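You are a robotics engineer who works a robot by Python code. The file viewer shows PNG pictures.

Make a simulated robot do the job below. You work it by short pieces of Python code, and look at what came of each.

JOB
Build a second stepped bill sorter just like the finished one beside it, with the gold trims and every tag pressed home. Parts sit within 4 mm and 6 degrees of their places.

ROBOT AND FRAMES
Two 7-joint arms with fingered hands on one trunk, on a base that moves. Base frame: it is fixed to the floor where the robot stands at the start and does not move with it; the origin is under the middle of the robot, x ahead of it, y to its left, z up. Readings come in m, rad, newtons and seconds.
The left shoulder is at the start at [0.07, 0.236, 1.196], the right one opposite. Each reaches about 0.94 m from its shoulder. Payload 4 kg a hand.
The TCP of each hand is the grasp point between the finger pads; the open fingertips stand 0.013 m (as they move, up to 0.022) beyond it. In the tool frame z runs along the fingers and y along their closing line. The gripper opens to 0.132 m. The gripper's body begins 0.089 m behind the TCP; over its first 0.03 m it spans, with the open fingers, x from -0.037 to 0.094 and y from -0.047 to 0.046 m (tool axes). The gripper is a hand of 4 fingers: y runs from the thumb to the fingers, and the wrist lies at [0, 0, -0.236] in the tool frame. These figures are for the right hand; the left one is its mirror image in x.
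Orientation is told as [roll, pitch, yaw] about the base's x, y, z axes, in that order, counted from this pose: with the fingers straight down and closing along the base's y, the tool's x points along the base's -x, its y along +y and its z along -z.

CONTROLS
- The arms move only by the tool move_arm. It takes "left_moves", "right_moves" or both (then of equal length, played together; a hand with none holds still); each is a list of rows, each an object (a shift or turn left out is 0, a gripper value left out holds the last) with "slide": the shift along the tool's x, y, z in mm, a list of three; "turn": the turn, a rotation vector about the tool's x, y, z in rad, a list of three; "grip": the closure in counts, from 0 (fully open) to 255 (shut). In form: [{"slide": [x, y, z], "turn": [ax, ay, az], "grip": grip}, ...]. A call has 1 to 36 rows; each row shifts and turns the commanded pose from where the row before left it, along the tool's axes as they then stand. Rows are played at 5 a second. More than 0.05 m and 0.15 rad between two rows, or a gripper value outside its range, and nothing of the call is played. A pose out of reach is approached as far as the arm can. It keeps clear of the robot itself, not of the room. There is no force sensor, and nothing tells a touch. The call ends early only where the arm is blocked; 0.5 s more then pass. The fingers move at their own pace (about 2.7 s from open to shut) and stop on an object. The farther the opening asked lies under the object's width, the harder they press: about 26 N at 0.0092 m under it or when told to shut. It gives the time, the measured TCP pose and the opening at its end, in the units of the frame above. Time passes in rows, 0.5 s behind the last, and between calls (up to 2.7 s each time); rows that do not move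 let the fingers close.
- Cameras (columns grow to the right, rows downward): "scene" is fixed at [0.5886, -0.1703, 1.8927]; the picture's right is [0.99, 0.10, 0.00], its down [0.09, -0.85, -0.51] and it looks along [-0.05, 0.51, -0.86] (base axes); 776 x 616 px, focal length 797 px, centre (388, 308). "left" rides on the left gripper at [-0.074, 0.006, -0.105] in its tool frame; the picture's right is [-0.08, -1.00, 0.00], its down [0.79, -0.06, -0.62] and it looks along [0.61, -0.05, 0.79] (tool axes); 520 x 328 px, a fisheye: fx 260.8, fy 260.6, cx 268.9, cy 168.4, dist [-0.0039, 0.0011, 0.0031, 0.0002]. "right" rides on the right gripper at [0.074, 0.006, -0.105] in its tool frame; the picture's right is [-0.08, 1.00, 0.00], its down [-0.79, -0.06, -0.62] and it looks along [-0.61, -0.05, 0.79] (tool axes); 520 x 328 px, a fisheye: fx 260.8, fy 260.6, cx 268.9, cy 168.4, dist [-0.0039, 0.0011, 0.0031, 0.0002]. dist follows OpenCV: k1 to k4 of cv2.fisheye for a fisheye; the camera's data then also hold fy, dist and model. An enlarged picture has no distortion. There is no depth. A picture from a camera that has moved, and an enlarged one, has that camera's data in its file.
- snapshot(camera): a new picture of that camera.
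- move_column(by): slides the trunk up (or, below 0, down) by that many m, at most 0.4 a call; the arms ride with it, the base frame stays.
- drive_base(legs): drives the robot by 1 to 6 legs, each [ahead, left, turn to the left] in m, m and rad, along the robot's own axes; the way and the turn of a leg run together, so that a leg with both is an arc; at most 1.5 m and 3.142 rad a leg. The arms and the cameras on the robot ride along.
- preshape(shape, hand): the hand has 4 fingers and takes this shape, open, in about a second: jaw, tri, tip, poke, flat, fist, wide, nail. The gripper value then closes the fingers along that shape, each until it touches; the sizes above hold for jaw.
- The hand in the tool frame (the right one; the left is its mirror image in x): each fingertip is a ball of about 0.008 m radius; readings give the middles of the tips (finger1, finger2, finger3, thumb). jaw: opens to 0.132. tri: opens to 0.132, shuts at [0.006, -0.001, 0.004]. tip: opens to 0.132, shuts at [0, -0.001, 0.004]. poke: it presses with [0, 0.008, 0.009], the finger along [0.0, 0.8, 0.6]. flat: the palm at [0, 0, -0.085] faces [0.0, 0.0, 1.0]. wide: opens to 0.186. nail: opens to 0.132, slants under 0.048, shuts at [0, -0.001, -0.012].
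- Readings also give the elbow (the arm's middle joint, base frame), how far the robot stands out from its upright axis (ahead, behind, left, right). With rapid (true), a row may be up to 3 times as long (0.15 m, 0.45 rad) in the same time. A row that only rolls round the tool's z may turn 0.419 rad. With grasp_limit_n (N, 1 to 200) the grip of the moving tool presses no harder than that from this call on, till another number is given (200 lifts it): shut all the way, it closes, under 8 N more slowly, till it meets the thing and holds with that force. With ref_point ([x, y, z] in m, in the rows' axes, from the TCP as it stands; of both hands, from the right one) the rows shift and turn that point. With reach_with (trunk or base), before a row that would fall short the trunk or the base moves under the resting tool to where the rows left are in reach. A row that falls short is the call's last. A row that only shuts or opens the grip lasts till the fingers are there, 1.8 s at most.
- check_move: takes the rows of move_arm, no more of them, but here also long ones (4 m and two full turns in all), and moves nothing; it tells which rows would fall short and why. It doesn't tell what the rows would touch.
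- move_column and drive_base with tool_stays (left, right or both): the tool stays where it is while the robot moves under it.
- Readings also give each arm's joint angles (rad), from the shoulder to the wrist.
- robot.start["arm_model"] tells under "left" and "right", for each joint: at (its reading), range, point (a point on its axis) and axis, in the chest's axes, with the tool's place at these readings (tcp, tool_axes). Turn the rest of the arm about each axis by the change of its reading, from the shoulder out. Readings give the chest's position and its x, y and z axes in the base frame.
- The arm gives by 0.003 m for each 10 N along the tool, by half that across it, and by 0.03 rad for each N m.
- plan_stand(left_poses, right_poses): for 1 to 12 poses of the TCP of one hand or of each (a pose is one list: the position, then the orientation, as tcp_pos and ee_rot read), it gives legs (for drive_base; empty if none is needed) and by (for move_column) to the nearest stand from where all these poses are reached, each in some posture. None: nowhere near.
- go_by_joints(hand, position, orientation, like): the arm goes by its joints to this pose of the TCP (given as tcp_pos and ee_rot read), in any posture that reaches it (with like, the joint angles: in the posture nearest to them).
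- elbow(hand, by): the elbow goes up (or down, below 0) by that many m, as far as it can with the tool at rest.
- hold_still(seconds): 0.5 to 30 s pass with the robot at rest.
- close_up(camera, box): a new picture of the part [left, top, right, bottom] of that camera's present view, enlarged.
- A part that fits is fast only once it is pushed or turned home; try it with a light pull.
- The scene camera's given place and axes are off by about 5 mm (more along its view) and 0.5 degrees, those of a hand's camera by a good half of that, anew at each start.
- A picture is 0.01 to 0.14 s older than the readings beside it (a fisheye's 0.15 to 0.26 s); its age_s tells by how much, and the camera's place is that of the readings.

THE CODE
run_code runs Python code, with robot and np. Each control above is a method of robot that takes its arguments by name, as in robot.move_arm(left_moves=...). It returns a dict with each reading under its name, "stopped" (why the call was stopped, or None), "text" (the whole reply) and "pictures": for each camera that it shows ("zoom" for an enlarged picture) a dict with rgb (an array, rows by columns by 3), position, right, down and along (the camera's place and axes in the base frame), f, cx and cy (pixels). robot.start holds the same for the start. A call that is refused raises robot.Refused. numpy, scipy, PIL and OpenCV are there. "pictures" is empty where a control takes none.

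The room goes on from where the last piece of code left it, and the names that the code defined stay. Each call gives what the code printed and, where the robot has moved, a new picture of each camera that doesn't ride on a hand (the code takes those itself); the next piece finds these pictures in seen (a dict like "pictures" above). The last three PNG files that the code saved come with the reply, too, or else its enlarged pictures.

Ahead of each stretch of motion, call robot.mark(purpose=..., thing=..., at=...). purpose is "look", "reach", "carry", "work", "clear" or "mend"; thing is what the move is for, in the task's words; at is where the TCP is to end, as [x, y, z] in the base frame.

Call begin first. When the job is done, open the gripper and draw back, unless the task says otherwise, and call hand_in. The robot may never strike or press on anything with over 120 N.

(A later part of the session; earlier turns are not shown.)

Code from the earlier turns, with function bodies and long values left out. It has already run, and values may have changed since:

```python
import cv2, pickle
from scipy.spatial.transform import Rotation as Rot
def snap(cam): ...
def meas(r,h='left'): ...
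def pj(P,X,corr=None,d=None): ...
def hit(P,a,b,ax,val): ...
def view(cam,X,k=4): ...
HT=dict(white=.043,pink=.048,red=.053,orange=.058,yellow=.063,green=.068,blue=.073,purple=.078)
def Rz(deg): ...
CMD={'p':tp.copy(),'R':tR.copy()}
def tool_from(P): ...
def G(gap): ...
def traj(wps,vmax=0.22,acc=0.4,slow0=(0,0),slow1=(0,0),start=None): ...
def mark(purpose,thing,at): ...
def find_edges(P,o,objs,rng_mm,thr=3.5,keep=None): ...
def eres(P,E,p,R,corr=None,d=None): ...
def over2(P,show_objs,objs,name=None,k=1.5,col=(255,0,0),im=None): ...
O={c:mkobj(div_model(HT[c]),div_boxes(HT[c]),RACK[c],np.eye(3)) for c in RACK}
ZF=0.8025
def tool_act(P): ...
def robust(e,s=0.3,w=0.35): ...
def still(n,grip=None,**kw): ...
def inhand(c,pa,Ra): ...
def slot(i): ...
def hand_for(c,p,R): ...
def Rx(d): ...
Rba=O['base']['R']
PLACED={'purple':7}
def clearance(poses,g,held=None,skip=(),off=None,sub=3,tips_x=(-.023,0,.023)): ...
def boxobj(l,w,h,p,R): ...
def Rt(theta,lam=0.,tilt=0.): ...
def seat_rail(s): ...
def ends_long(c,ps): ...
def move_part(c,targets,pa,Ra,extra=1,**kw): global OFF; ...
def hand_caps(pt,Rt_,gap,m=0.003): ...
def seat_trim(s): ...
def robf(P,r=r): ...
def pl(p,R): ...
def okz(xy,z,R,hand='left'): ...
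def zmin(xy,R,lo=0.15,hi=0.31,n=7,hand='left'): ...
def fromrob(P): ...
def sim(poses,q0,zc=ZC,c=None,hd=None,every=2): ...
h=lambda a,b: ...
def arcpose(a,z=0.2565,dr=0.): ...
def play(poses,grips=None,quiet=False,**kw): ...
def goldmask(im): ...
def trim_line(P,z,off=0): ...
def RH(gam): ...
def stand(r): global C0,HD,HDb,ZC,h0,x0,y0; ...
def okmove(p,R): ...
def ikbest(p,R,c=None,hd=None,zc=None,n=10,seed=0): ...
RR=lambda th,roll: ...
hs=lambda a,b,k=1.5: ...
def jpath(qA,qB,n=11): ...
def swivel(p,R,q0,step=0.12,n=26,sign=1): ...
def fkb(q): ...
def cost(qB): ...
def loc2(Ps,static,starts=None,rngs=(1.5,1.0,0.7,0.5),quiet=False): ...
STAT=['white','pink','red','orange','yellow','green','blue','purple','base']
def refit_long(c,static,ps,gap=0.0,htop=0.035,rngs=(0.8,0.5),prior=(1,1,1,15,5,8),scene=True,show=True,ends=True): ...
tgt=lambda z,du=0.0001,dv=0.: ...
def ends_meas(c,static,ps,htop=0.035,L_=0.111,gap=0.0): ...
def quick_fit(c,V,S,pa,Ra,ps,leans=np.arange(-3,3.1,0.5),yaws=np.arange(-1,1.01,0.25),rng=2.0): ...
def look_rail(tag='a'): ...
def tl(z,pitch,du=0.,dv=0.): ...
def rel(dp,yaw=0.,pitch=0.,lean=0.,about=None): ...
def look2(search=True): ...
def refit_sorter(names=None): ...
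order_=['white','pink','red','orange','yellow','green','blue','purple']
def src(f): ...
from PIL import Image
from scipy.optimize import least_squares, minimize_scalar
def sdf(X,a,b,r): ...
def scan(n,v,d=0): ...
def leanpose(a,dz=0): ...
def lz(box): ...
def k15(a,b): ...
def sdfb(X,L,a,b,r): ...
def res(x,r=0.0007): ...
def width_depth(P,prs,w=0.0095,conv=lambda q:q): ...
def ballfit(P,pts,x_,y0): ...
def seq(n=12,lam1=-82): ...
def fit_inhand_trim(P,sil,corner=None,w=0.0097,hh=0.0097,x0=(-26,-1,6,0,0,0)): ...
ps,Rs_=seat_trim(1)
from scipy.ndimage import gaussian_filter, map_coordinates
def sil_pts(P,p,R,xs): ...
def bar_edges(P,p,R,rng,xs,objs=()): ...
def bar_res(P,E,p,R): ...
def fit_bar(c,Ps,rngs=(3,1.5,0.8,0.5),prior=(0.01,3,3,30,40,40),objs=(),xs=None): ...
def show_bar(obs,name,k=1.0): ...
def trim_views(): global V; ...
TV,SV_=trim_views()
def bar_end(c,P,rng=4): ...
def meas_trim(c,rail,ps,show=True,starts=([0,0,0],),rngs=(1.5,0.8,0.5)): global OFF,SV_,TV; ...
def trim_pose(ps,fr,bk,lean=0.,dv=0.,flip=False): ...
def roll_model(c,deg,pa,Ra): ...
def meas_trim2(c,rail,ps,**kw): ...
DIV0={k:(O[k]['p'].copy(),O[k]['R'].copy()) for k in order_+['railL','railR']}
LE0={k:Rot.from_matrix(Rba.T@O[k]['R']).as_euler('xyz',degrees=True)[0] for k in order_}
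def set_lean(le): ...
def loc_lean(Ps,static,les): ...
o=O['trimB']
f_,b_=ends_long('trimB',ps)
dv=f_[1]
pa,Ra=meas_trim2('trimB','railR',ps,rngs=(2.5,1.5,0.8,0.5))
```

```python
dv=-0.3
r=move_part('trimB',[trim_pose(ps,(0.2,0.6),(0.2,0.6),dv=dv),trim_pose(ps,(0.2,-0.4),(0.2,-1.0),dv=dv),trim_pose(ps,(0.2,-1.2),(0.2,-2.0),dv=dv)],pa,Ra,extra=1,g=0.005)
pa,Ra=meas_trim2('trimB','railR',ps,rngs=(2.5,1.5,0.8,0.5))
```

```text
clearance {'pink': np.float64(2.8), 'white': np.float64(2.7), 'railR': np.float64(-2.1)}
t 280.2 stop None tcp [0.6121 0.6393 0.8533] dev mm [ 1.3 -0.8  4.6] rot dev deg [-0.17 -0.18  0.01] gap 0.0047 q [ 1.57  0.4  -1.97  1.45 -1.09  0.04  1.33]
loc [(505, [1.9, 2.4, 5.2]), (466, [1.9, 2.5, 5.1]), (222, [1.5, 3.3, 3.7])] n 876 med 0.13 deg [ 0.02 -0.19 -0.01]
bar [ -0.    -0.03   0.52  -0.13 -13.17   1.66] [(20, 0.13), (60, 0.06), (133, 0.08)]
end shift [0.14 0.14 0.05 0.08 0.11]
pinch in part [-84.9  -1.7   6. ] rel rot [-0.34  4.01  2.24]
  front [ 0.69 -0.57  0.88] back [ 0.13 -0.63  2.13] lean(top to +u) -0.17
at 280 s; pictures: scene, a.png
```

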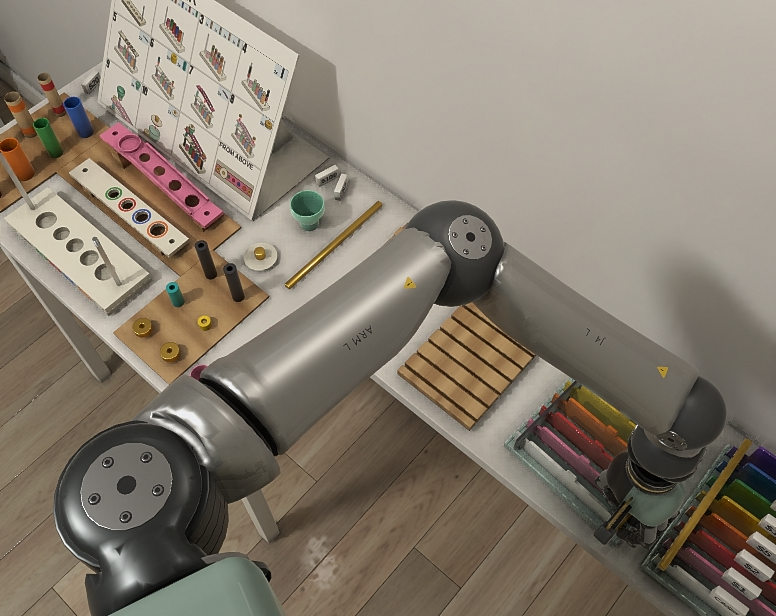

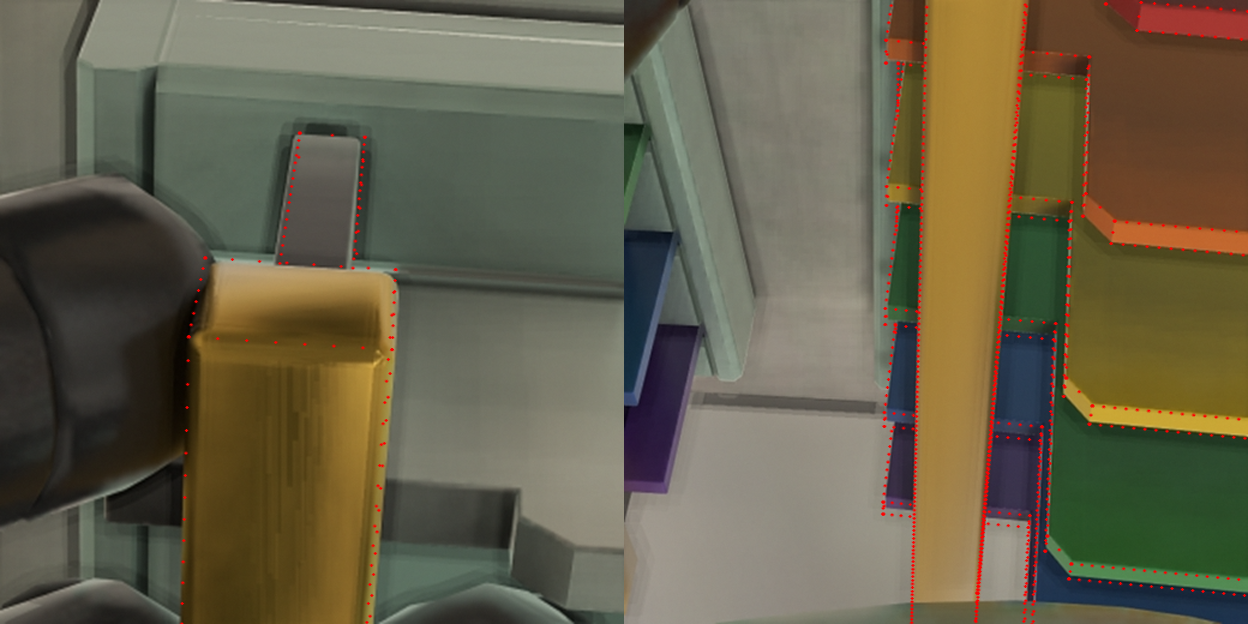

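```python
for P in TV: P['caps']=SV_[0]['caps']
le,pa,Ra=loc_lean(SV_+TV,STAT+['railR'],[0.5,0,-0.5,-1,-1.5,-2])
OFF=pa-CMD['p']; o=O['trimB']; o['p']=pa+Ra@o['hp']; o['R']=Ra@o['hR']; ends_long('trimB',ps)
for k in ('white','pink','purple'): print(k,[(np.round(a*1e3,1).tolist(),np.round(b*1e3,1).tolist()) for a,b in O[k]['boxes']])
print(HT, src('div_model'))
print(np.round(Rot.from_matrix(Rt(265.8,0)@CMD['R'].T).as_rotvec(degrees=True),2))
```

```text
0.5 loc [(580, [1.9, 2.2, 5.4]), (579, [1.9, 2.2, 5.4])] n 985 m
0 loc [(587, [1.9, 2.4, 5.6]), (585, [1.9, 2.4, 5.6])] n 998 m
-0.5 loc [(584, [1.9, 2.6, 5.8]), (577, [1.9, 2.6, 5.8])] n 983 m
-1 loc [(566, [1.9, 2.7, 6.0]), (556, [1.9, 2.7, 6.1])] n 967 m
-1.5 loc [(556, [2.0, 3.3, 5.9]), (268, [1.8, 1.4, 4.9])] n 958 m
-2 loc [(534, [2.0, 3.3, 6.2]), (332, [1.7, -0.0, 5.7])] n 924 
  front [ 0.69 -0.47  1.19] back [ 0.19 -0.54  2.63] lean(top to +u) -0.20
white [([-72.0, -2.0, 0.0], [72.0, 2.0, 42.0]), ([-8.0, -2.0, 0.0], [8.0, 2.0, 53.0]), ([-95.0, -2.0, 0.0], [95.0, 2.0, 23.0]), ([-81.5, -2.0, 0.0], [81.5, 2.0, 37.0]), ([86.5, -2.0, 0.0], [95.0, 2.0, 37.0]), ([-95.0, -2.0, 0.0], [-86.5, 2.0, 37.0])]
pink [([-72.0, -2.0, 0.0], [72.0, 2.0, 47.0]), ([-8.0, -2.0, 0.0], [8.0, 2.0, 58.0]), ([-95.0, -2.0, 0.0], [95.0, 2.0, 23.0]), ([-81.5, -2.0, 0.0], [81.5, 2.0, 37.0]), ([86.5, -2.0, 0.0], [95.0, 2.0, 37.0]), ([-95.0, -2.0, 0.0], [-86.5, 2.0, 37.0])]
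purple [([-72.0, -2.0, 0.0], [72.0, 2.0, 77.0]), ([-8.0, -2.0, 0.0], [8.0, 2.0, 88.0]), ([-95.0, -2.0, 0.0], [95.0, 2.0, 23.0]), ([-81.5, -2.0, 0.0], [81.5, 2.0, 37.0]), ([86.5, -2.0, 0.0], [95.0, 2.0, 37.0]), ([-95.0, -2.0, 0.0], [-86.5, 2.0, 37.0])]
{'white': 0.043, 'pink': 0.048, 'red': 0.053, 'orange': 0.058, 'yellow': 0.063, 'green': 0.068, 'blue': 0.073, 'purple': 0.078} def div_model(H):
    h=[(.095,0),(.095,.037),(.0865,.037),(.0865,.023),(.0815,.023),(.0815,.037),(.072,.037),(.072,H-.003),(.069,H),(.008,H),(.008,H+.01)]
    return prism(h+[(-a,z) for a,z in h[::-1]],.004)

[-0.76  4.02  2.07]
at 280 s; pictures: none, as the robot has not moved
```

```python
def press_pose(s_rail,s,th,lam,gap,ztop,off):
    Rp=Rt(th,lam); ball=seat_rail(s_rail)[0]+Rba@[0,s,0]; ball[2]=ztop+0.008
    return ball-Rp@np.array([0,0.008+gap/2,0.005])-[off[0],off[1],0],Rp
pc,Rp=press_pose(1,0.0,265.8,12,0.004,0.8537,(0.0015,0.0028))
p0,R0=CMD['p'].copy(),CMD['R'].copy()
O['trimB']['p'],O['trimB']['R']=ps+[0,0,0.0015],Rs_
wps=[(np.r_[p0[:2],0.885],None,0.012),(np.r_[pc[:2],0.887],Rp,0.012),(pc+[0,0,0.002],Rp)]
poses,fr=traj(wps,vmax=0.12,acc=0.3,slow1=(0.008,0.03))
gr=[G(0.018) if f<0.3 else G(0.004) for f in fr]
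offt=np.array([0.0015,0.0028,0])
print(len(poses),clearance(poses[:3],0.018,off=offt),clearance(poses[3:],0.004,off=offt),clearance([(pc-[0,0,0.002],Rp)]*2,0.004,off=offt))
mark('work','gold trim',pc)
r=play([(p0+[0,0,0.002],R0)]*2+poses+[poses[-1]],[G(0.018)]*2+gr+[None])
V=snap('left'); Image.fromarray(V['rgb']).resize((1040,656),Image.LANCZOS).save('a.png')
PC=lz([215,90,335,210]); Image.fromarray(cv2.resize(PC['rgb'],None,fx=2,fy=2,interpolation=cv2.INTER_CUBIC)).save('b.png'); print(r['left_fingertips'])
```

```text
9 {'pink': np.float64(3.1), 'white': np.float64(2.9), 'railR': np.float64(4.4), 'trimB': np.float64(1.4)} {'orange': np.float64(6.1), 'yellow': np.float64(3.6), 'railR': np.float64(7.2), 'trimB': np.float64(2.0)} {'orange': np.float64(3.8), 'yellow': np.float64(2.6), 'railR': np.float64(3.2), 'trimB': np.float64(-2.0)}
t 283.4 stop None tcp [0.6073 0.7248 0.8727] dev mm [ 0.9 -1.   2. ] rot dev deg [ 0.33 -0.16  0.1 ] gap 0.0051 q [ 1.55 -0.02 -2.18  0.68 -1.34  0.34  1.03]
[[-0.0231, 0.0104, 0.0048], [0.0001, 0.0102, 0.0051], [0.0233, 0.0104, 0.0046], [0.0001, -0.012, 0.0026]]
at 283 s; pictures: scene, a.png, b.png
```

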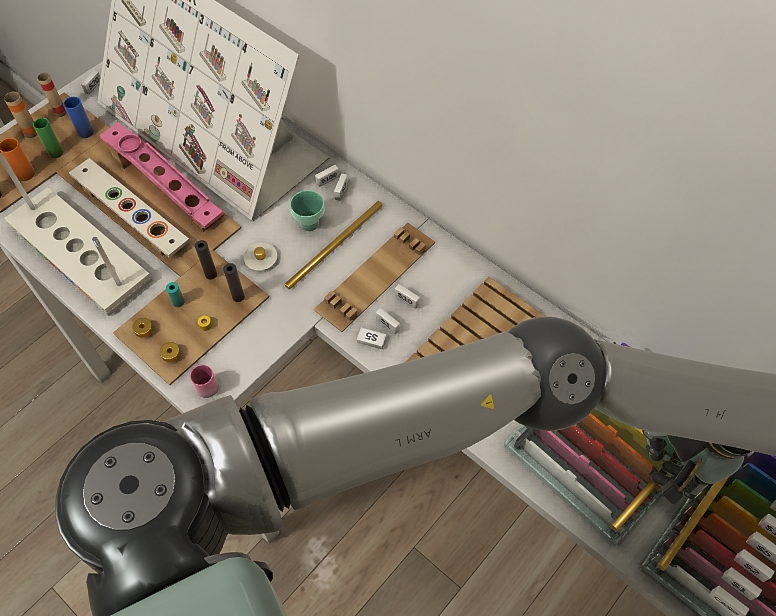

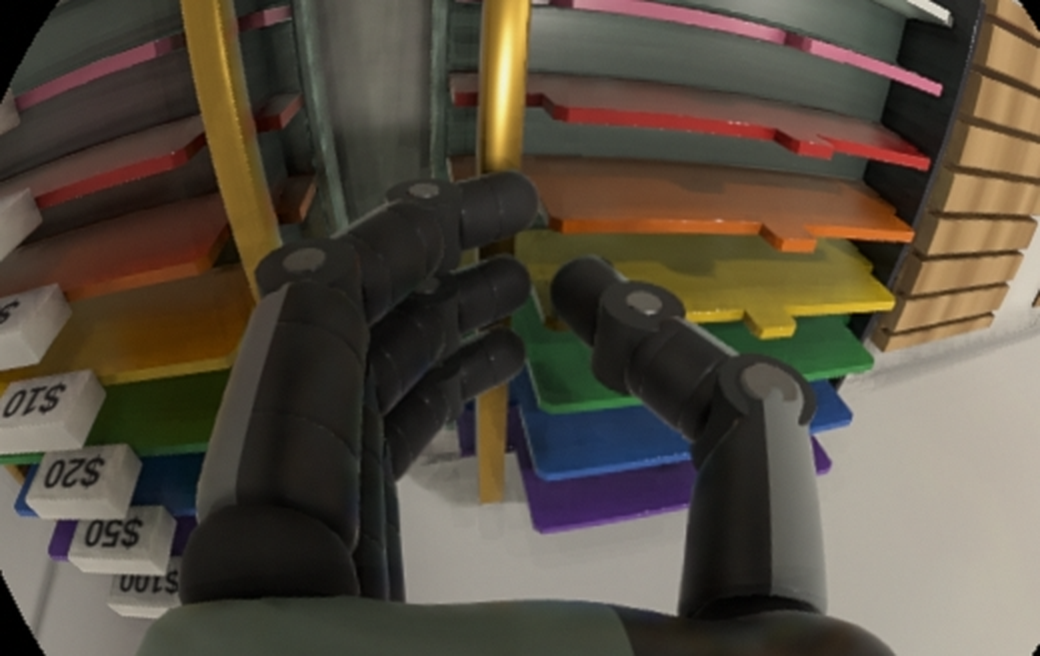

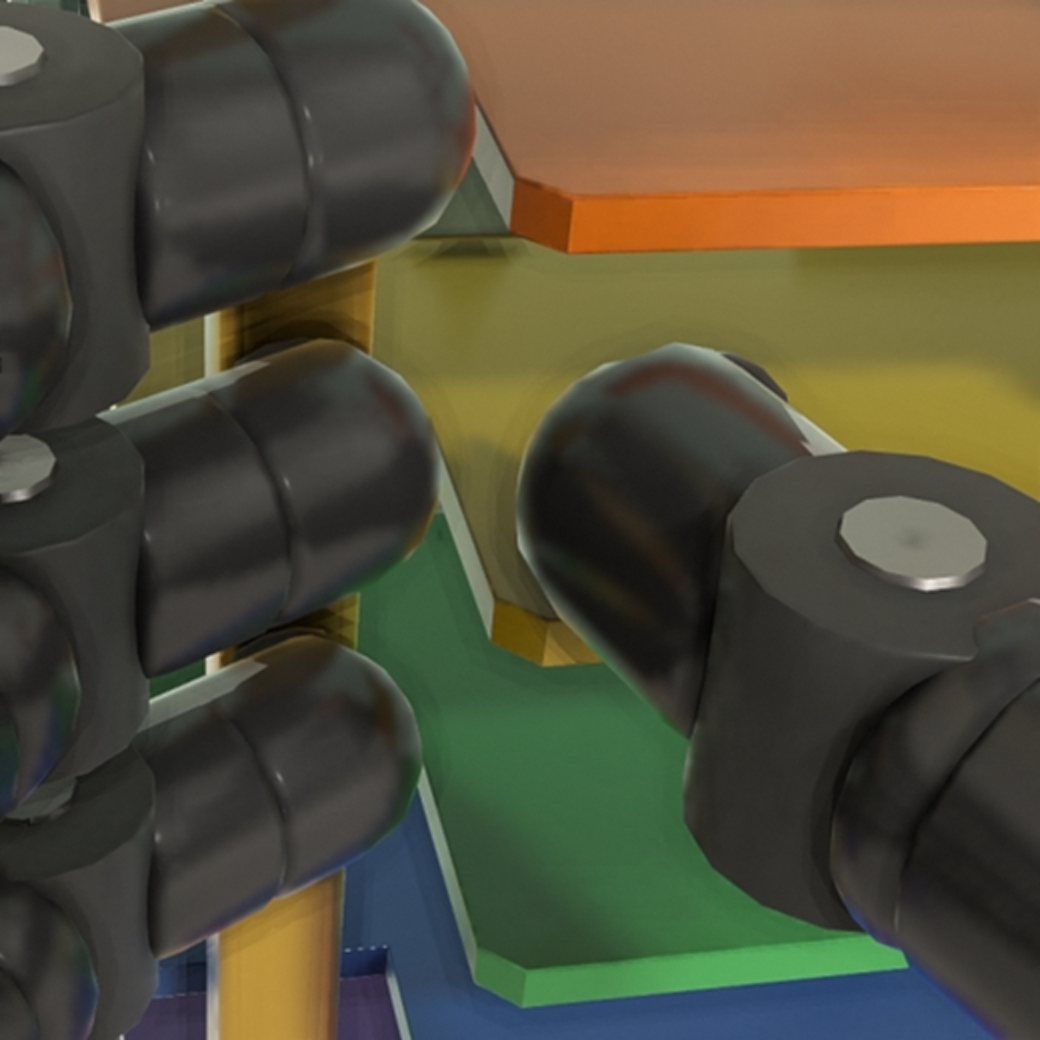

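```python
def press_views():
    global V
    V=snap('left')
    return [lz([210,2,296,88]),lz([205,180,291,266])],[lz([270,2,490,200]),lz([215,150,365,300]),lz([200,2,330,110])]
def meas_press(c,rail,gap=0.005,les=None,starts=([0,0,0],[0,0,2],[0,0,-2],[1.5,0,0])):
    global OFF,TV,SV_
    TV,SV_=press_views(); o=O[c]
    for P in TV+SV_: P['caps']=hand_caps(*tool_from(P),gap,0.002)
    pa,Ra=loc2(SV_+TV,STAT,starts=starts); OFF=pa-CMD['p']
    obs=fit_bar(c,TV,rngs=(1.5,0.8,0.5),prior=(0.01,1,2,10,10,10)); bar_end(c,TV[1]); ends_long(c,ps)
    so=[O[k] for k in STAT+[rail,c]]
    Image.fromarray(np.hstack([over2(TV[0],so,O.values(),k=1.2),over2(TV[1],so,O.values(),k=1.2)])).save('a.png')
    return pa,Ra
OFF=np.array([0.0015,0.0028,0.004])
pa,Ra=meas_press('trimB','railR')
over2(SV_[0],[O[k] for k in STAT+['railL']],O.values(),'b.png',k=2)
print('ball',np.round(Rba.T@(pa+Ra@[0,0.0102,0.005]-ps)*1e3,1))
```

```text
loc [(710, [3.6, 4.6, 3.1]), (387, [0.9, 4.7, 3.2]), (208, [0.8, 4.2, 5.4]), (92, [0.8, 3.7, 1.1])] n 1003 med 0.08 deg [ 0.23 -0.03  0.02]
bar [-0.    0.11 -2.34  4.82  6.46  5.72] [(35, 0.15), (51, 0.19)]
end shift [ 3.89 -3.25  3.89  2.9   0.71]
  front [-0.05 -2.93 -0.75] back [-1.18 -2.94 -2.01] lean(top to +u) 0.27
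ball [ 2.2  2.  24.3]
at 283 s; pictures: a.png, b.png
```

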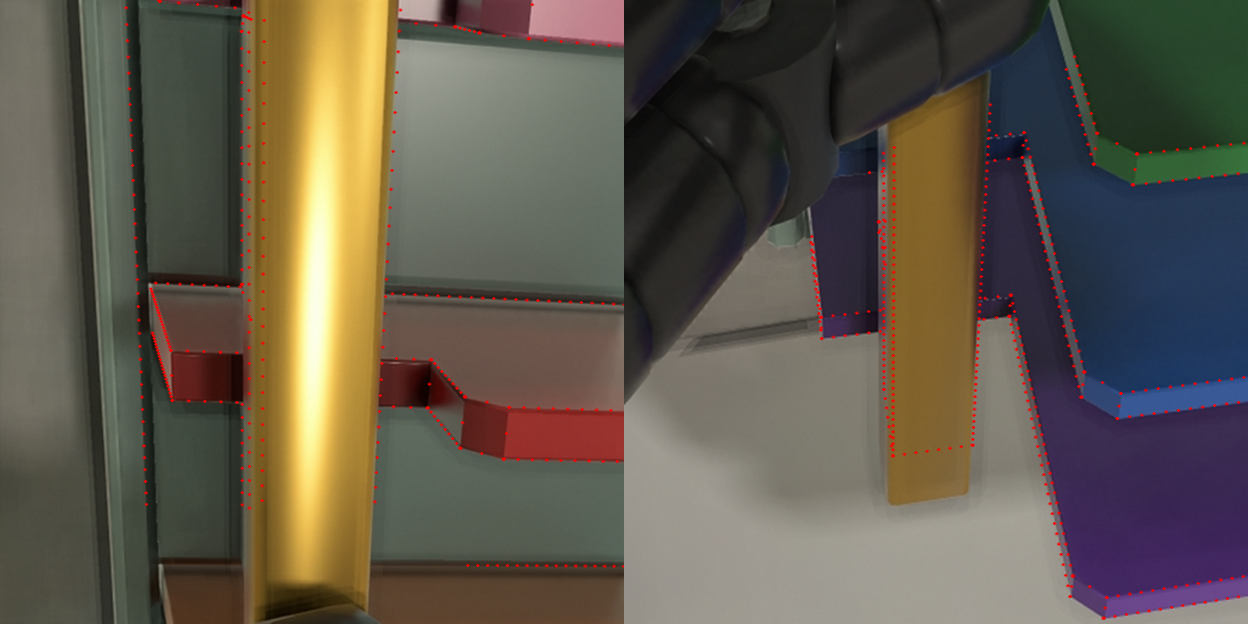

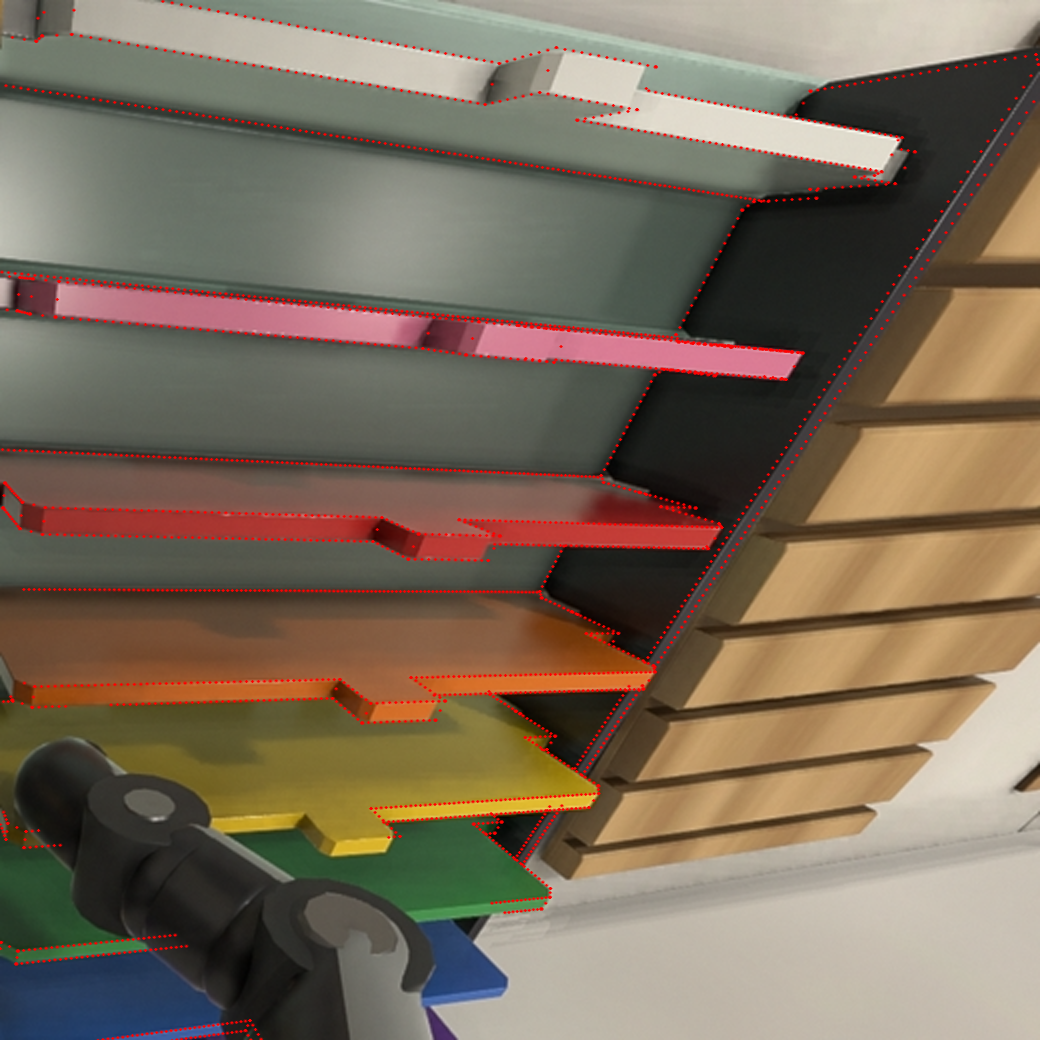

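```python
def far_top(P,s_rail,sg=1):
    """height of the trim's far top edge over the slot floor (mm), taking its end at +-113.3"""
    if 'sm' not in P: P['sm']=gaussian_filter(np.sqrt(P['rgb'].astype(np.float32)/255+0.02)*255,(0.9,0.9,0))
    out=[]; zs=np.arange(0.045,0.058,0.00002)
    for y in (-0.0025,-0.001,0.001,0.0025):
        X=seat_rail(s_rail)[0]+np.c_[np.full(len(zs),y),np.full(len(zs),sg*0.1132),zs]@Rba.T; q=pj(P,X)
        pr=np.stack([map_coordinates(P['sm'][...,k],[q[:,1],q[:,0]],order=1,mode='nearest') for k in range(3)],-1)
        ch=(pr[:,0]-pr[:,2])/(pr.sum(1)/3+20); g=-(ch[10:]-ch[:-10]); out.append(zs[g.argmax()+5]+0.0002)
    return np.round(np.array(out)*1e3,2)
print('before',far_top(TV[1],1))
O['trimB']['p'],O['trimB']['R']=ps+[0,0,0.0015],Rs_
pz=CMD['p'].copy()+Rba@[-0.0015,-0.0008,0]; Rp=CMD['R'].copy()
mark('work','gold trim',pz-[0,0,0.011])
r=play([(pz-[0,0,d*1e-3],Rp) for d in (2.5,5,7,9,11,11)])
print(r['left_fingertips'])
def look_press(s_rail=1):
    global OFF,TV,SV_
    TV,SV_=press_views()
    for P in TV+SV_: P['caps']=hand_caps(*tool_from(P),0.005,0.002)
    m_=meas(CMD['last'])[0]-CMD['p']; o_=OFF.copy(); OFF=np.array([m_[0]+0.002,m_[1]+0.005,m_[2]+0.0015])
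    pa,Ra=loc2(SV_+TV,STAT,starts=([0,0,0],[0,0,2],[0,0,-2],[1.5,0,0],[-1.5,0,0],[0,-1.5,0])); OFF=pa-CMD['p']
    print('far top',far_top(TV[1],s_rail),'ball',np.round(Rba.T@(pa+Ra@[0,0.0102,0.005]-seat_trim(s_rail)[0])*1e3,1))
    Image.fromarray(V['rgb']).resize((1040,656),Image.LANCZOS).save('a.png')
    so=[O[k] for k in STAT]
    Image.fromarray(np.hstack([over2(TV[0],so,O.values(),k=1.2),over2(TV[1],so,O.values(),k=1.2)])).save('b.png')
    return pa,Ra
pa,Ra=look_press()
```

```text
before [52.68 52.76 52.76 52.82]
t 285.1 stop None tcp [0.6073 0.7241 0.8678] dev mm [ 2.4 -1.   8.1] rot dev deg [ 0.15 -0.27 -0.08] gap 0.0042 q [ 1.54 -0.04 -2.19  0.64 -1.33  0.36  1.02]
[[-0.0237, 0.0073, 0.0046], [-0.0004, 0.0073, 0.0041], [0.023, 0.007, 0.004], [0.0001, -0.012, 0.0026]]
loc [(592, [5.7, 3.4, 10.6]), (589, [5.7, 3.4, 10.6]), (586, [5.7, 3.4, 10.6]), (567, [5.7, 3.4, 10.6]), (433, [4.9, 3.5, 10.6]), (302, [5.5, 3.8, 8.7])] n 1036 med 0.13 deg [ 0.18 -0.24 -0.02]
far top [51.28 51.38 51.44 51.52] ball [ 2.9  0.1 20.8]
at 285 s; pictures: scene, a.png, b.png
```

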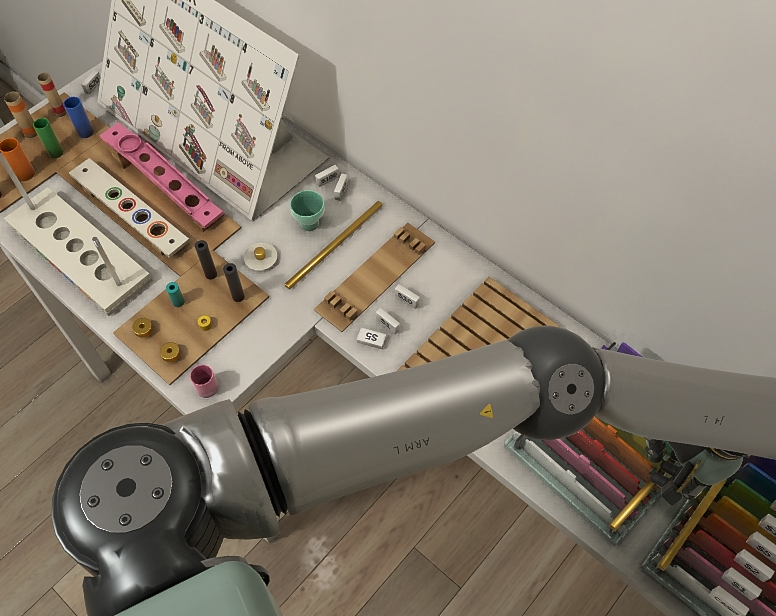

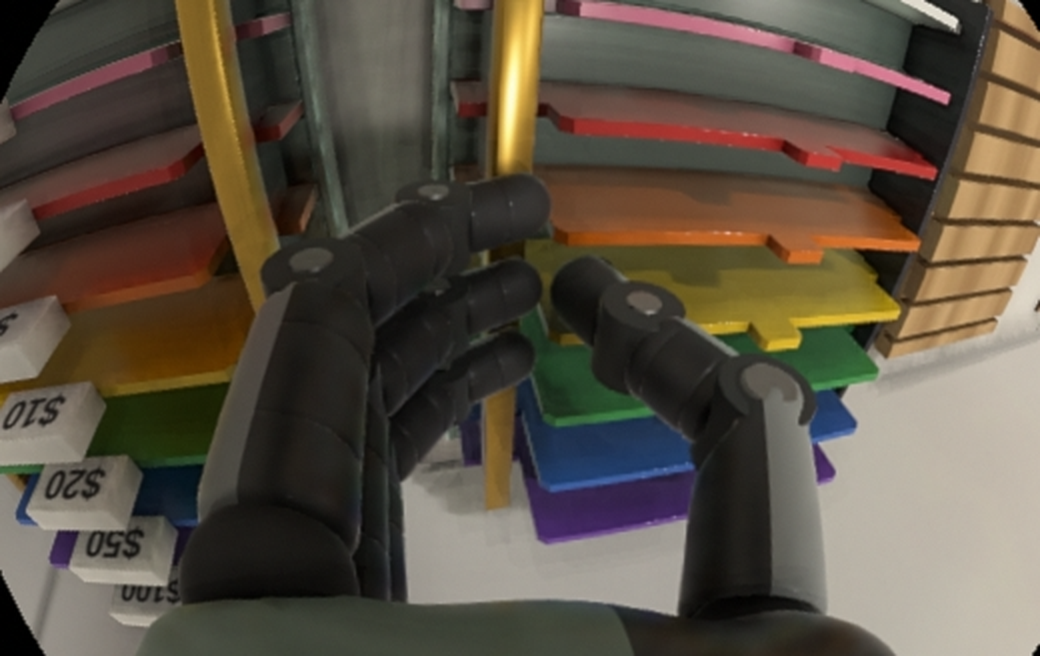

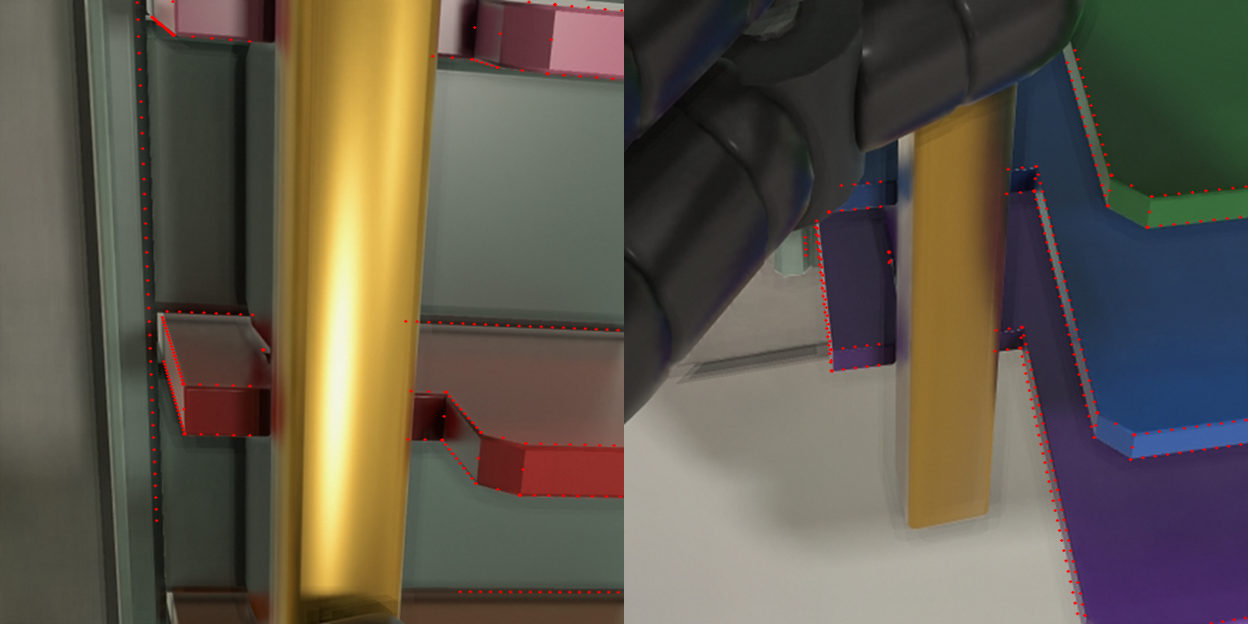

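```python
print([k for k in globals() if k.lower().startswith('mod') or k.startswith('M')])
V=snap('left'); PM=[lz([60,2,200,142]),lz([2,90,142,230]),lz([2,180,122,300])]
for P in PM: P['d']=TV[0]['d'].copy(); P['caps']=hand_caps(*tool_act(P),0.005,0.004)
SM=[view('scene',np.array([0.70,0.66,0.84]),6),view('scene',np.array([0.70,0.79,0.84]),6)]
def model_objs(x):
    R=Rz(x[2]); p=np.array([x[0],x[1],ZF]); out={}
    for k in order_:
        o=dict(O[k]); o['p']=p+R@[0,-0.098+0.028*PLACED[k],0]; o['R']=R@Rx(x[3]); out[k]=o
    return out
MO=model_objs([0.7656,0.7275,-4.17,0])
a=over2(PM[0],list(MO.values()),list(MO.values()),k=1.2); b=over2(PM[1],list(MO.values()),list(MO.values()),k=1.2); Image.fromarray(np.hstack([a,b])).save('a.png')
over2(SM[0],list(MO.values()),list(MO.values()),'b.png',k=1.4)
```

```text
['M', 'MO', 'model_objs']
at 285 s; pictures: a.png, b.png
```

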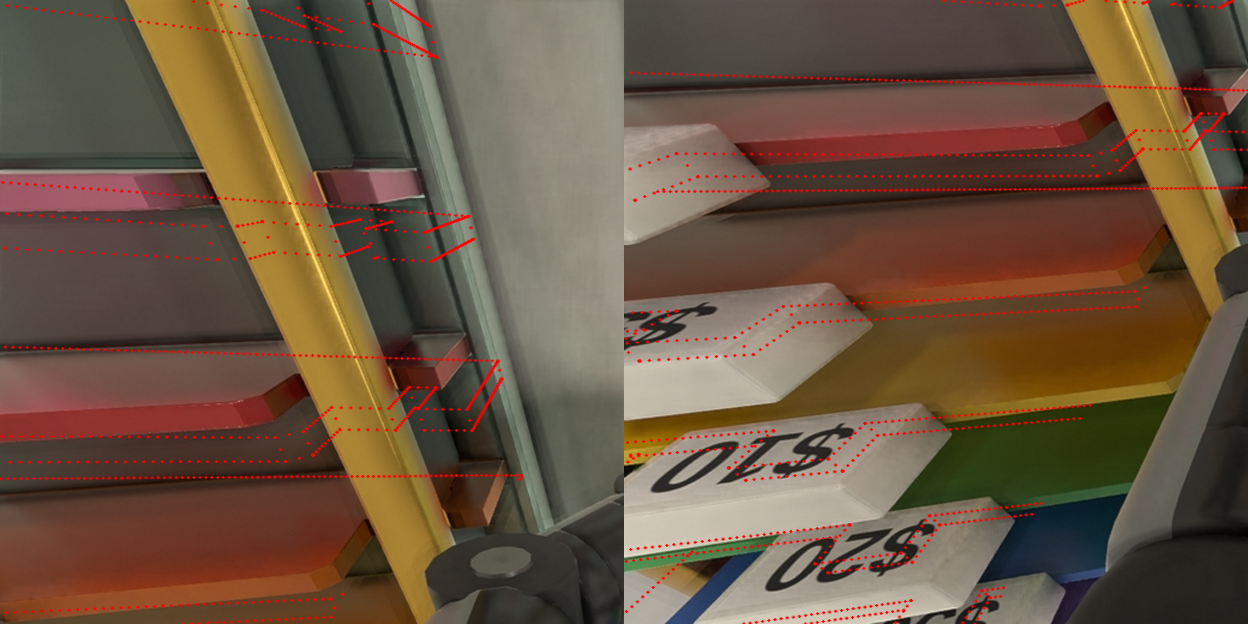

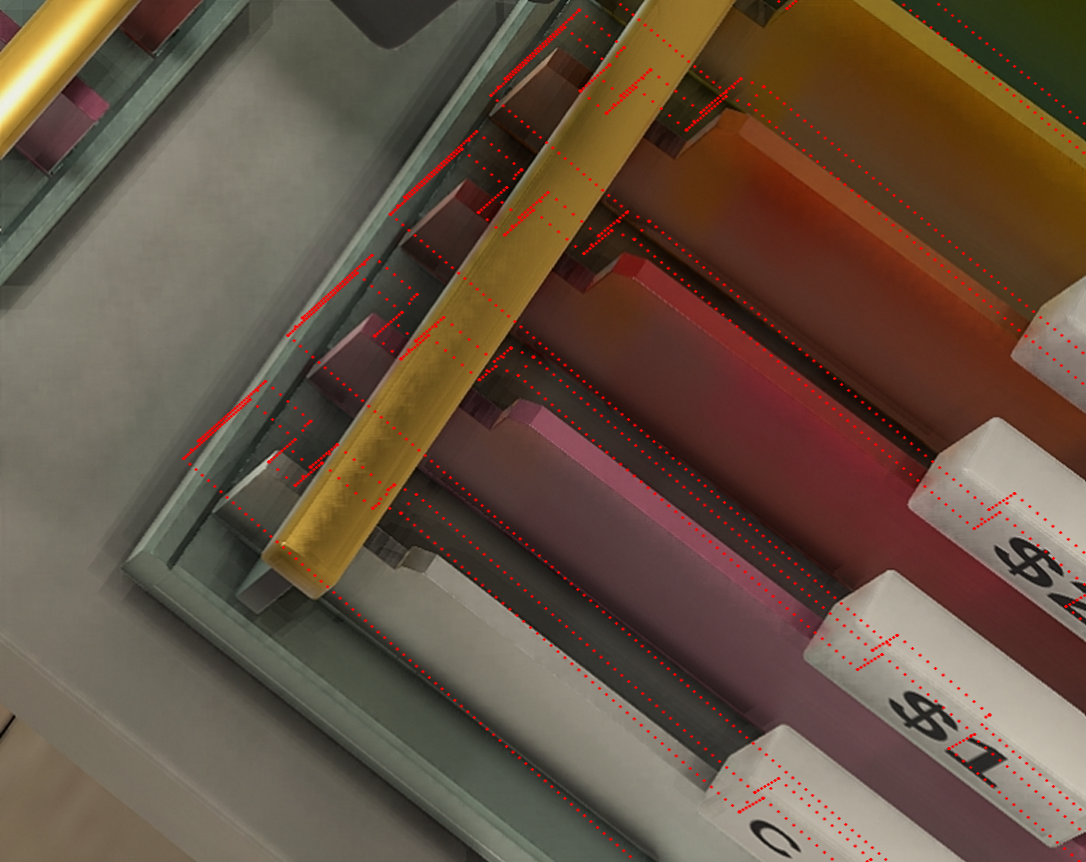

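```python
k14=lambda a,b:((a+.5)/1.4-.5,(b+.5)/1.4-.5)
pts=np.array([hit(SM[0],*k14(*q_),2,ZF+0.037) for q_ in [(277,452),(373,315),(468,183),(557,50)]]); d_=pts[-1]-pts[0]; yw=np.degrees(np.arctan2(d_[1],d_[0]))-90; c_=pts[0]-Rz(yw)@[-0.095,-0.096,0]; print(yw,c_)
def fit_model(Ps,x0):
    x=np.array(x0,float)
    for rng in (2.5,1.5,0.8,0.5):
        M_=model_objs(x); extra=[boxobj(0.2267,0.0097,0.0097,np.array([x[0],x[1],ZF+0.04])+Rz(x[2])@[-0.084,0,0],Rz(x[2]+90))]
        for k in order_: extra.append(boxobj(0.042,0.011,0.022,M_[k]['p']+[0,0,HT[k]],Rz(x[2])))
        objs=list(M_.values())+extra
        obs=[(P,k,find_edges(P,M_[k],objs,rng,keep=lambda X:X[:,2]>0.02)) for P in Ps for k in order_]; obs=[o for o in obs if o[2]]
        def f(y):
            M_=model_objs([y[0]*1e-3,y[1]*1e-3,y[2],y[3]]); return np.r_[np.concatenate([robust(eres(P,E,M_[k]['p'],M_[k]['R'])) for P,k,E in obs]),y[3]]
        y=least_squares(f,[x[0]*1e3,x[1]*1e3,x[2],x[3]],max_nfev=10).x; x=np.array([y[0]*1e-3,y[1]*1e-3,y[2],y[3]])
    print(np.round(x,4),len(f(y)),np.median(np.abs(f(y)))); return x
xs_=fit_model(SM,[c_[0],c_[1],yw,0]); xh_=fit_model(PM,xs_)
Mh=model_objs(xh_); Ms=model_objs(xs_)
def mtrim(x,z=0.040): return boxobj(0.2267,0.0097,0.0097,np.array([x[0],x[1],ZF+z])+Rz(x[2])@[-0.084,0,0],Rz(x[2]+90))
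th_,ts_=mtrim(xh_),mtrim(xs_)
a=over2(PM[0],list(Mh.values())+[th_],list(Mh.values())+[th_],k=2); Image.fromarray(a).save('a.png')
over2(SM[0],list(Ms.values())+[ts_],list(Ms.values())+[ts_],'b.png',k=1.4)
```

```text
0.20592960631734059 [0.7656 0.7268 0.8395]
[ 0.7655  0.7271  0.1937 -0.3796] 527 0.045456076607170506
[0.7658 0.7272 0.2155 0.1293] 399 0.09995907499515863
at 285 s; pictures: a.png, b.png
```

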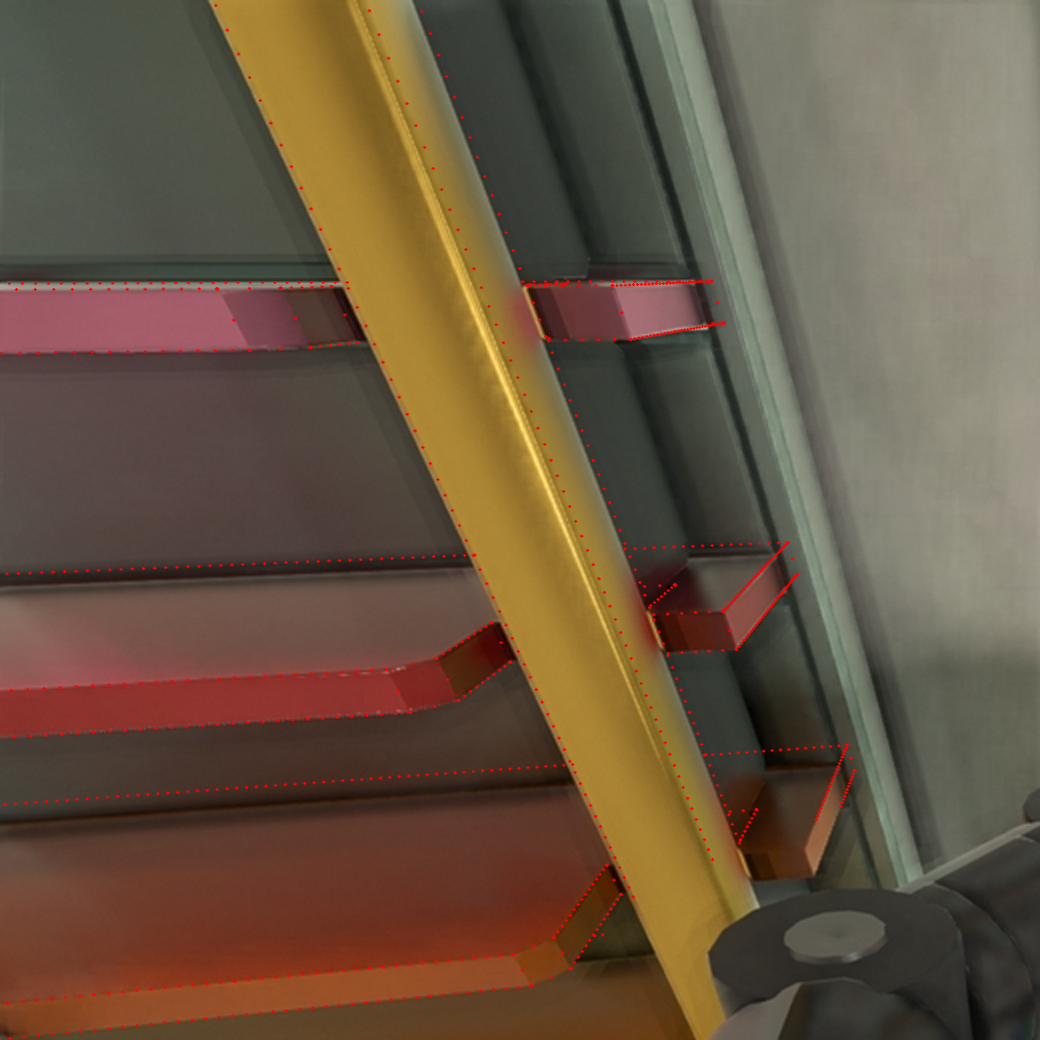

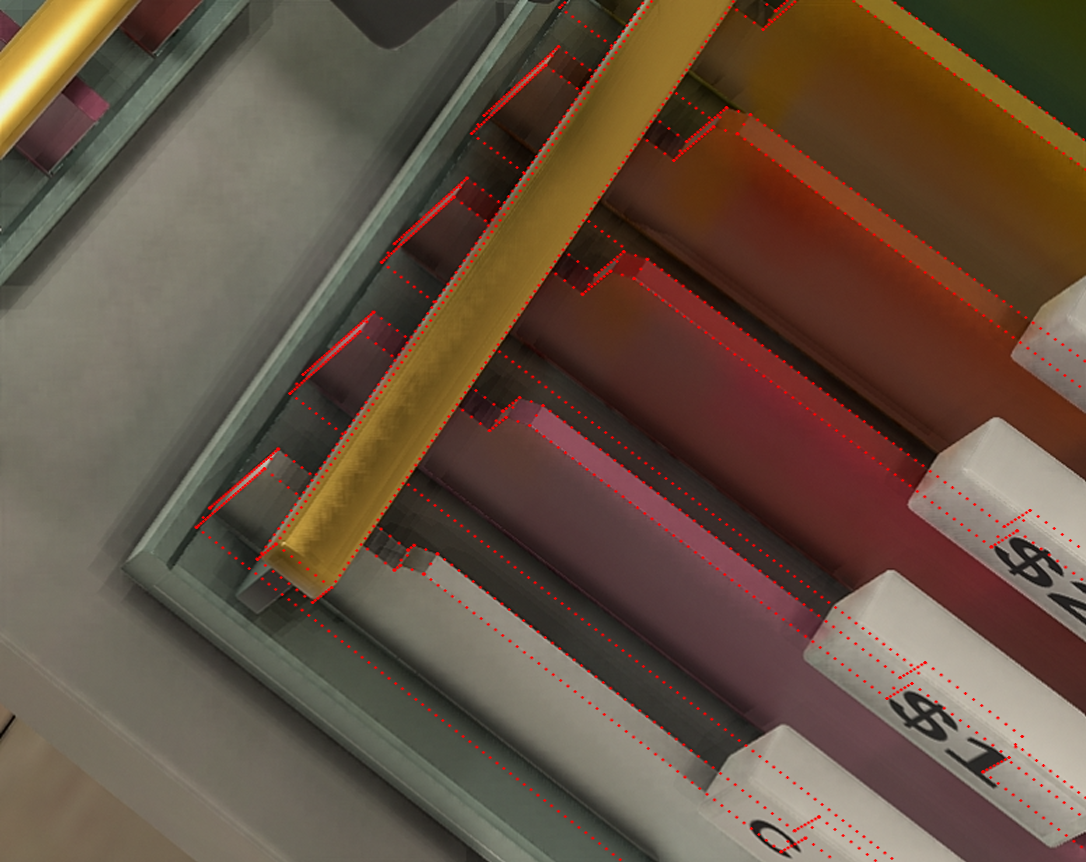

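```python
pz=CMD['p'].copy()
r=play([(pz+Rba@[0.0003*d,0,0]-[0,0,d*1e-3],Rp) for d in (2,4,4)])
print(r['left_fingertips'])
pa,Ra=look_press()
```

```text
t 286.2 stop None tcp [0.6066 0.7242 0.8683] dev mm [ 0.6 -0.9 12.6] rot dev deg [ 0.32 -0.28 -0.02] gap 0.0042 q [ 1.54 -0.04 -2.19  0.63 -1.33  0.36  1.01]
[[-0.0229, 0.0084, 0.0046], [-0.0004, 0.0073, 0.0041], [0.0231, 0.0085, 0.004], [0.0001, -0.012, 0.0026]]
loc [(592, [3.6, 3.5, 15.2]), (590, [3.6, 3.6, 15.2]), (586, [3.6, 3.6, 15.1]), (582, [3.6, 3.6, 15.1]), (481, [3.6, 3.6, 14.9]), (410, [0.7, 3.9, 15.1])] n 988 med 0.12 deg [ 0.3  -0.1   0.13]
far top [51.22 51.32 51.46 51.44] ball [ 2.   0.2 21.3]
at 286 s; pictures: scene, a.png, b.png
```

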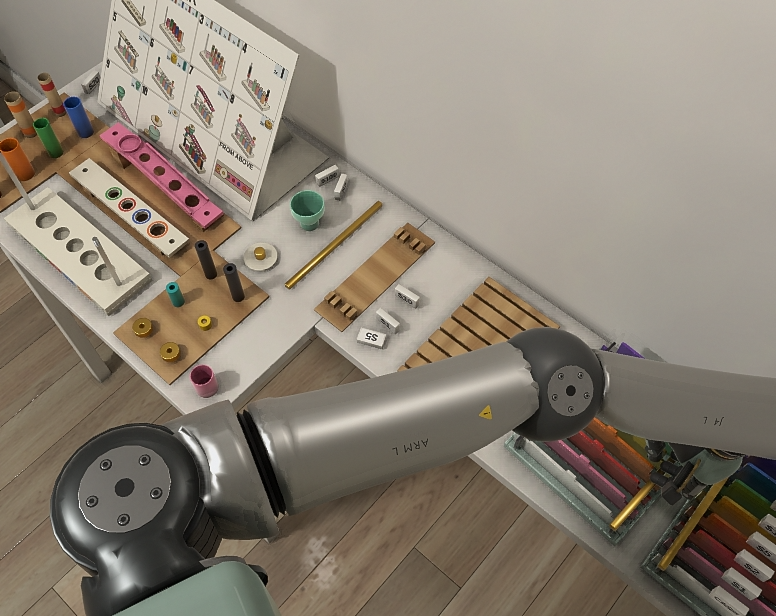

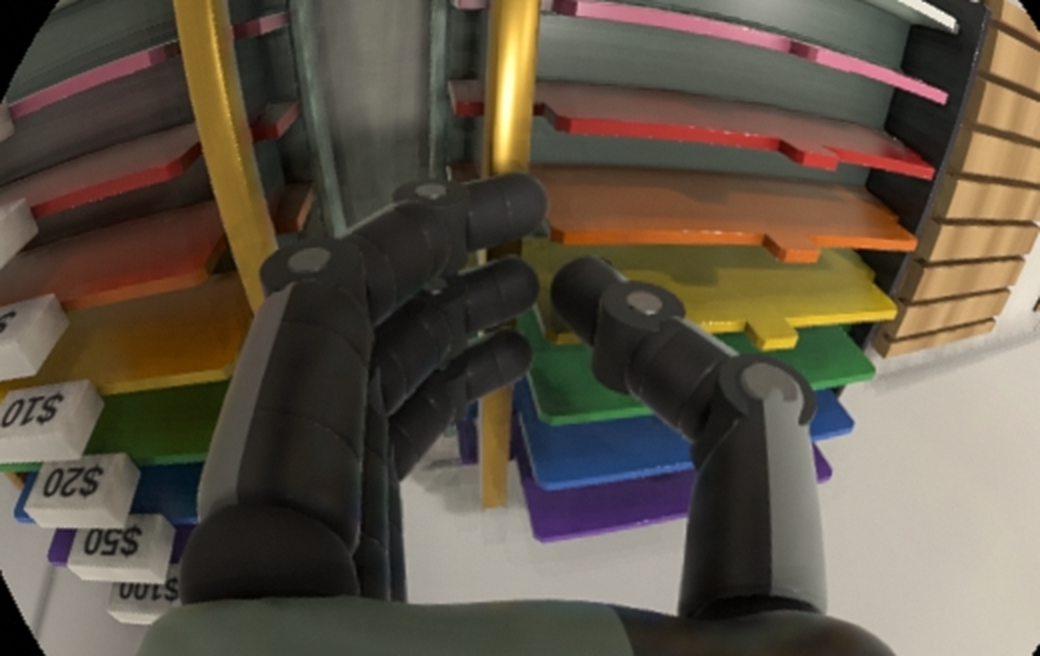

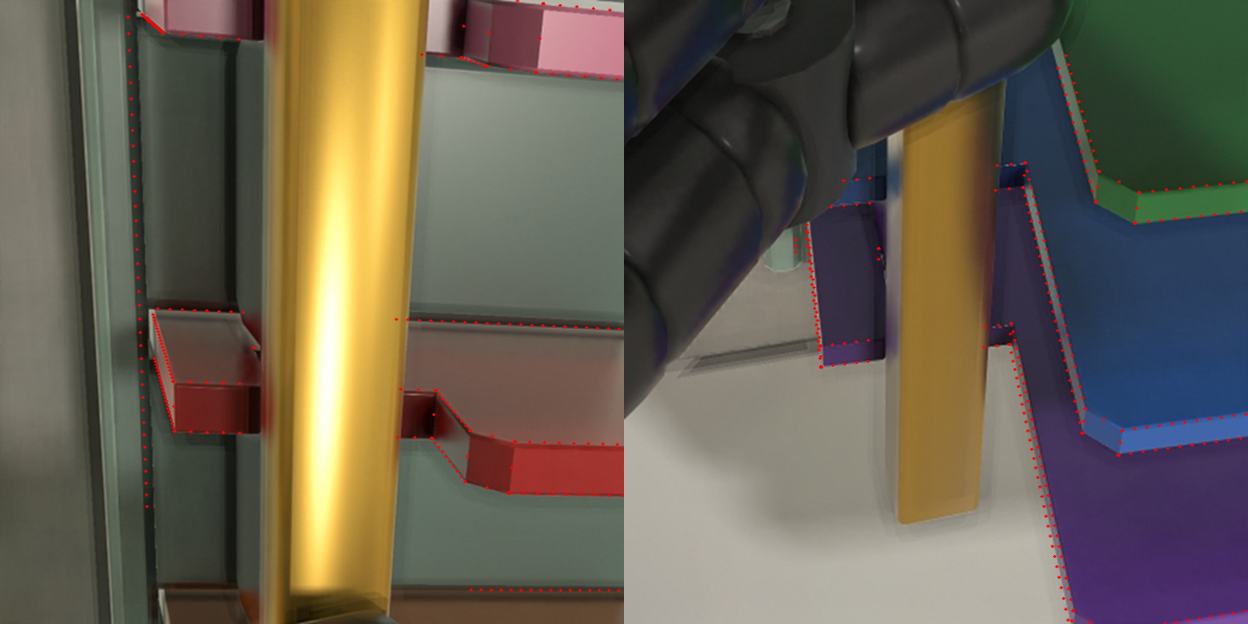

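```python
O['trimB']['p'],O['trimB']['R']=ps+[0,0,0.0005],Rs_
Rg=Rt(265.8,-3); pg=ps+Rba@[0,-0.084,0]-Rg@np.array([0,-0.0012,0])-np.array([0.0012,0.0028,0]); pg[2]=0.8522
p0=CMD['p'].copy()
wps=[(np.r_[p0[0]+0.001,p0[1],0.886],None,0.008),(np.r_[pg[:2],0.882],Rg,0.01),(pg,Rg)]
poses,fr=traj(wps,vmax=0.12,acc=0.3,slow1=(0.012,0.04))
gr=[None if f<0.3 else G(0.019) for f in fr]
print(len(poses),clearance(poses[2:],0.019,off=offt))
mark('work','gold trim',pg)
r=play(poses+[poses[-1]]*2,gr+[None,255],grasp_limit_n=5)
r=still(1)
print(r['left_fingertips'])
OFF=np.array([0.0012,0.0028,0.003]); o=O['trimB']; inhand('trimB',CMD['p']+OFF,CMD['R'])
pa,Ra=meas_trim2('trimB','railR',ps,rngs=(1.5,0.8,0.5))
Image.fromarray(V['rgb']).resize((1040,656),Image.LANCZOS).save('b.png')
BEF=lz([225,60,325,160]); BEF['d']=TV[0]['d']; PMe=lz([100,70,190,160]); PMe['d']=TV[0]['d']
over2(PMe,[th_],[th_],'c.png',k=1.5)
```

```text
9 {'pink': np.float64(2.5), 'white': np.float64(2.9), 'railR': np.float64(5.4), 'trimB': np.float64(2.4)}
t 290.0 stop None tcp [0.6117 0.6407 0.8538] dev mm [ 1.2 -0.6  1.6] rot dev deg [ 0.05 -0.16  0.04] gap 0.0061 q [ 1.55  0.39 -1.94  1.42 -1.14  0.04  1.34]
t 290.3 stop None tcp [0.6117 0.6407 0.8538] dev mm [ 1.2 -0.6  1.6] rot dev deg [ 0.05 -0.16  0.04] gap 0.0061 q [ 1.55  0.39 -1.94  1.42 -1.14  0.04  1.34]
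[[-0.0226, 0.0112, 0.005], [-0.0004, 0.0115, 0.0058], [0.0243, 0.0115, 0.0055], [0.0, -0.0135, 0.0035]]
pinch in part [-84.   -1.1   7.7] rel rot [ 0.22  2.99 -0.  ]
loc [(749, [1.5, 3.1, 2.4]), (748, [1.5, 3.1, 2.4]), (743, [1.5, 3.1, 2.5])] n 1098 med 0.09 deg [-0.03 -0.04 -0.02]
bar [-0.   -0.54  0.52  0.22 -5.43  0.86] [(21, 0.13), (59, 0.05), (129, 0.08)]
end shift [0.47 0.5  0.23 0.2  0.41]
pinch in part [-83.6  -0.6   7.2] rel rot [0.53 2.98 0.06]
  front [ 0.84 -0.03  0.41] back [ 0.75 -0.04  1.37] lean(top to +u) -0.03
at 290 s; pictures: scene, a.png, b.png, c.png
```

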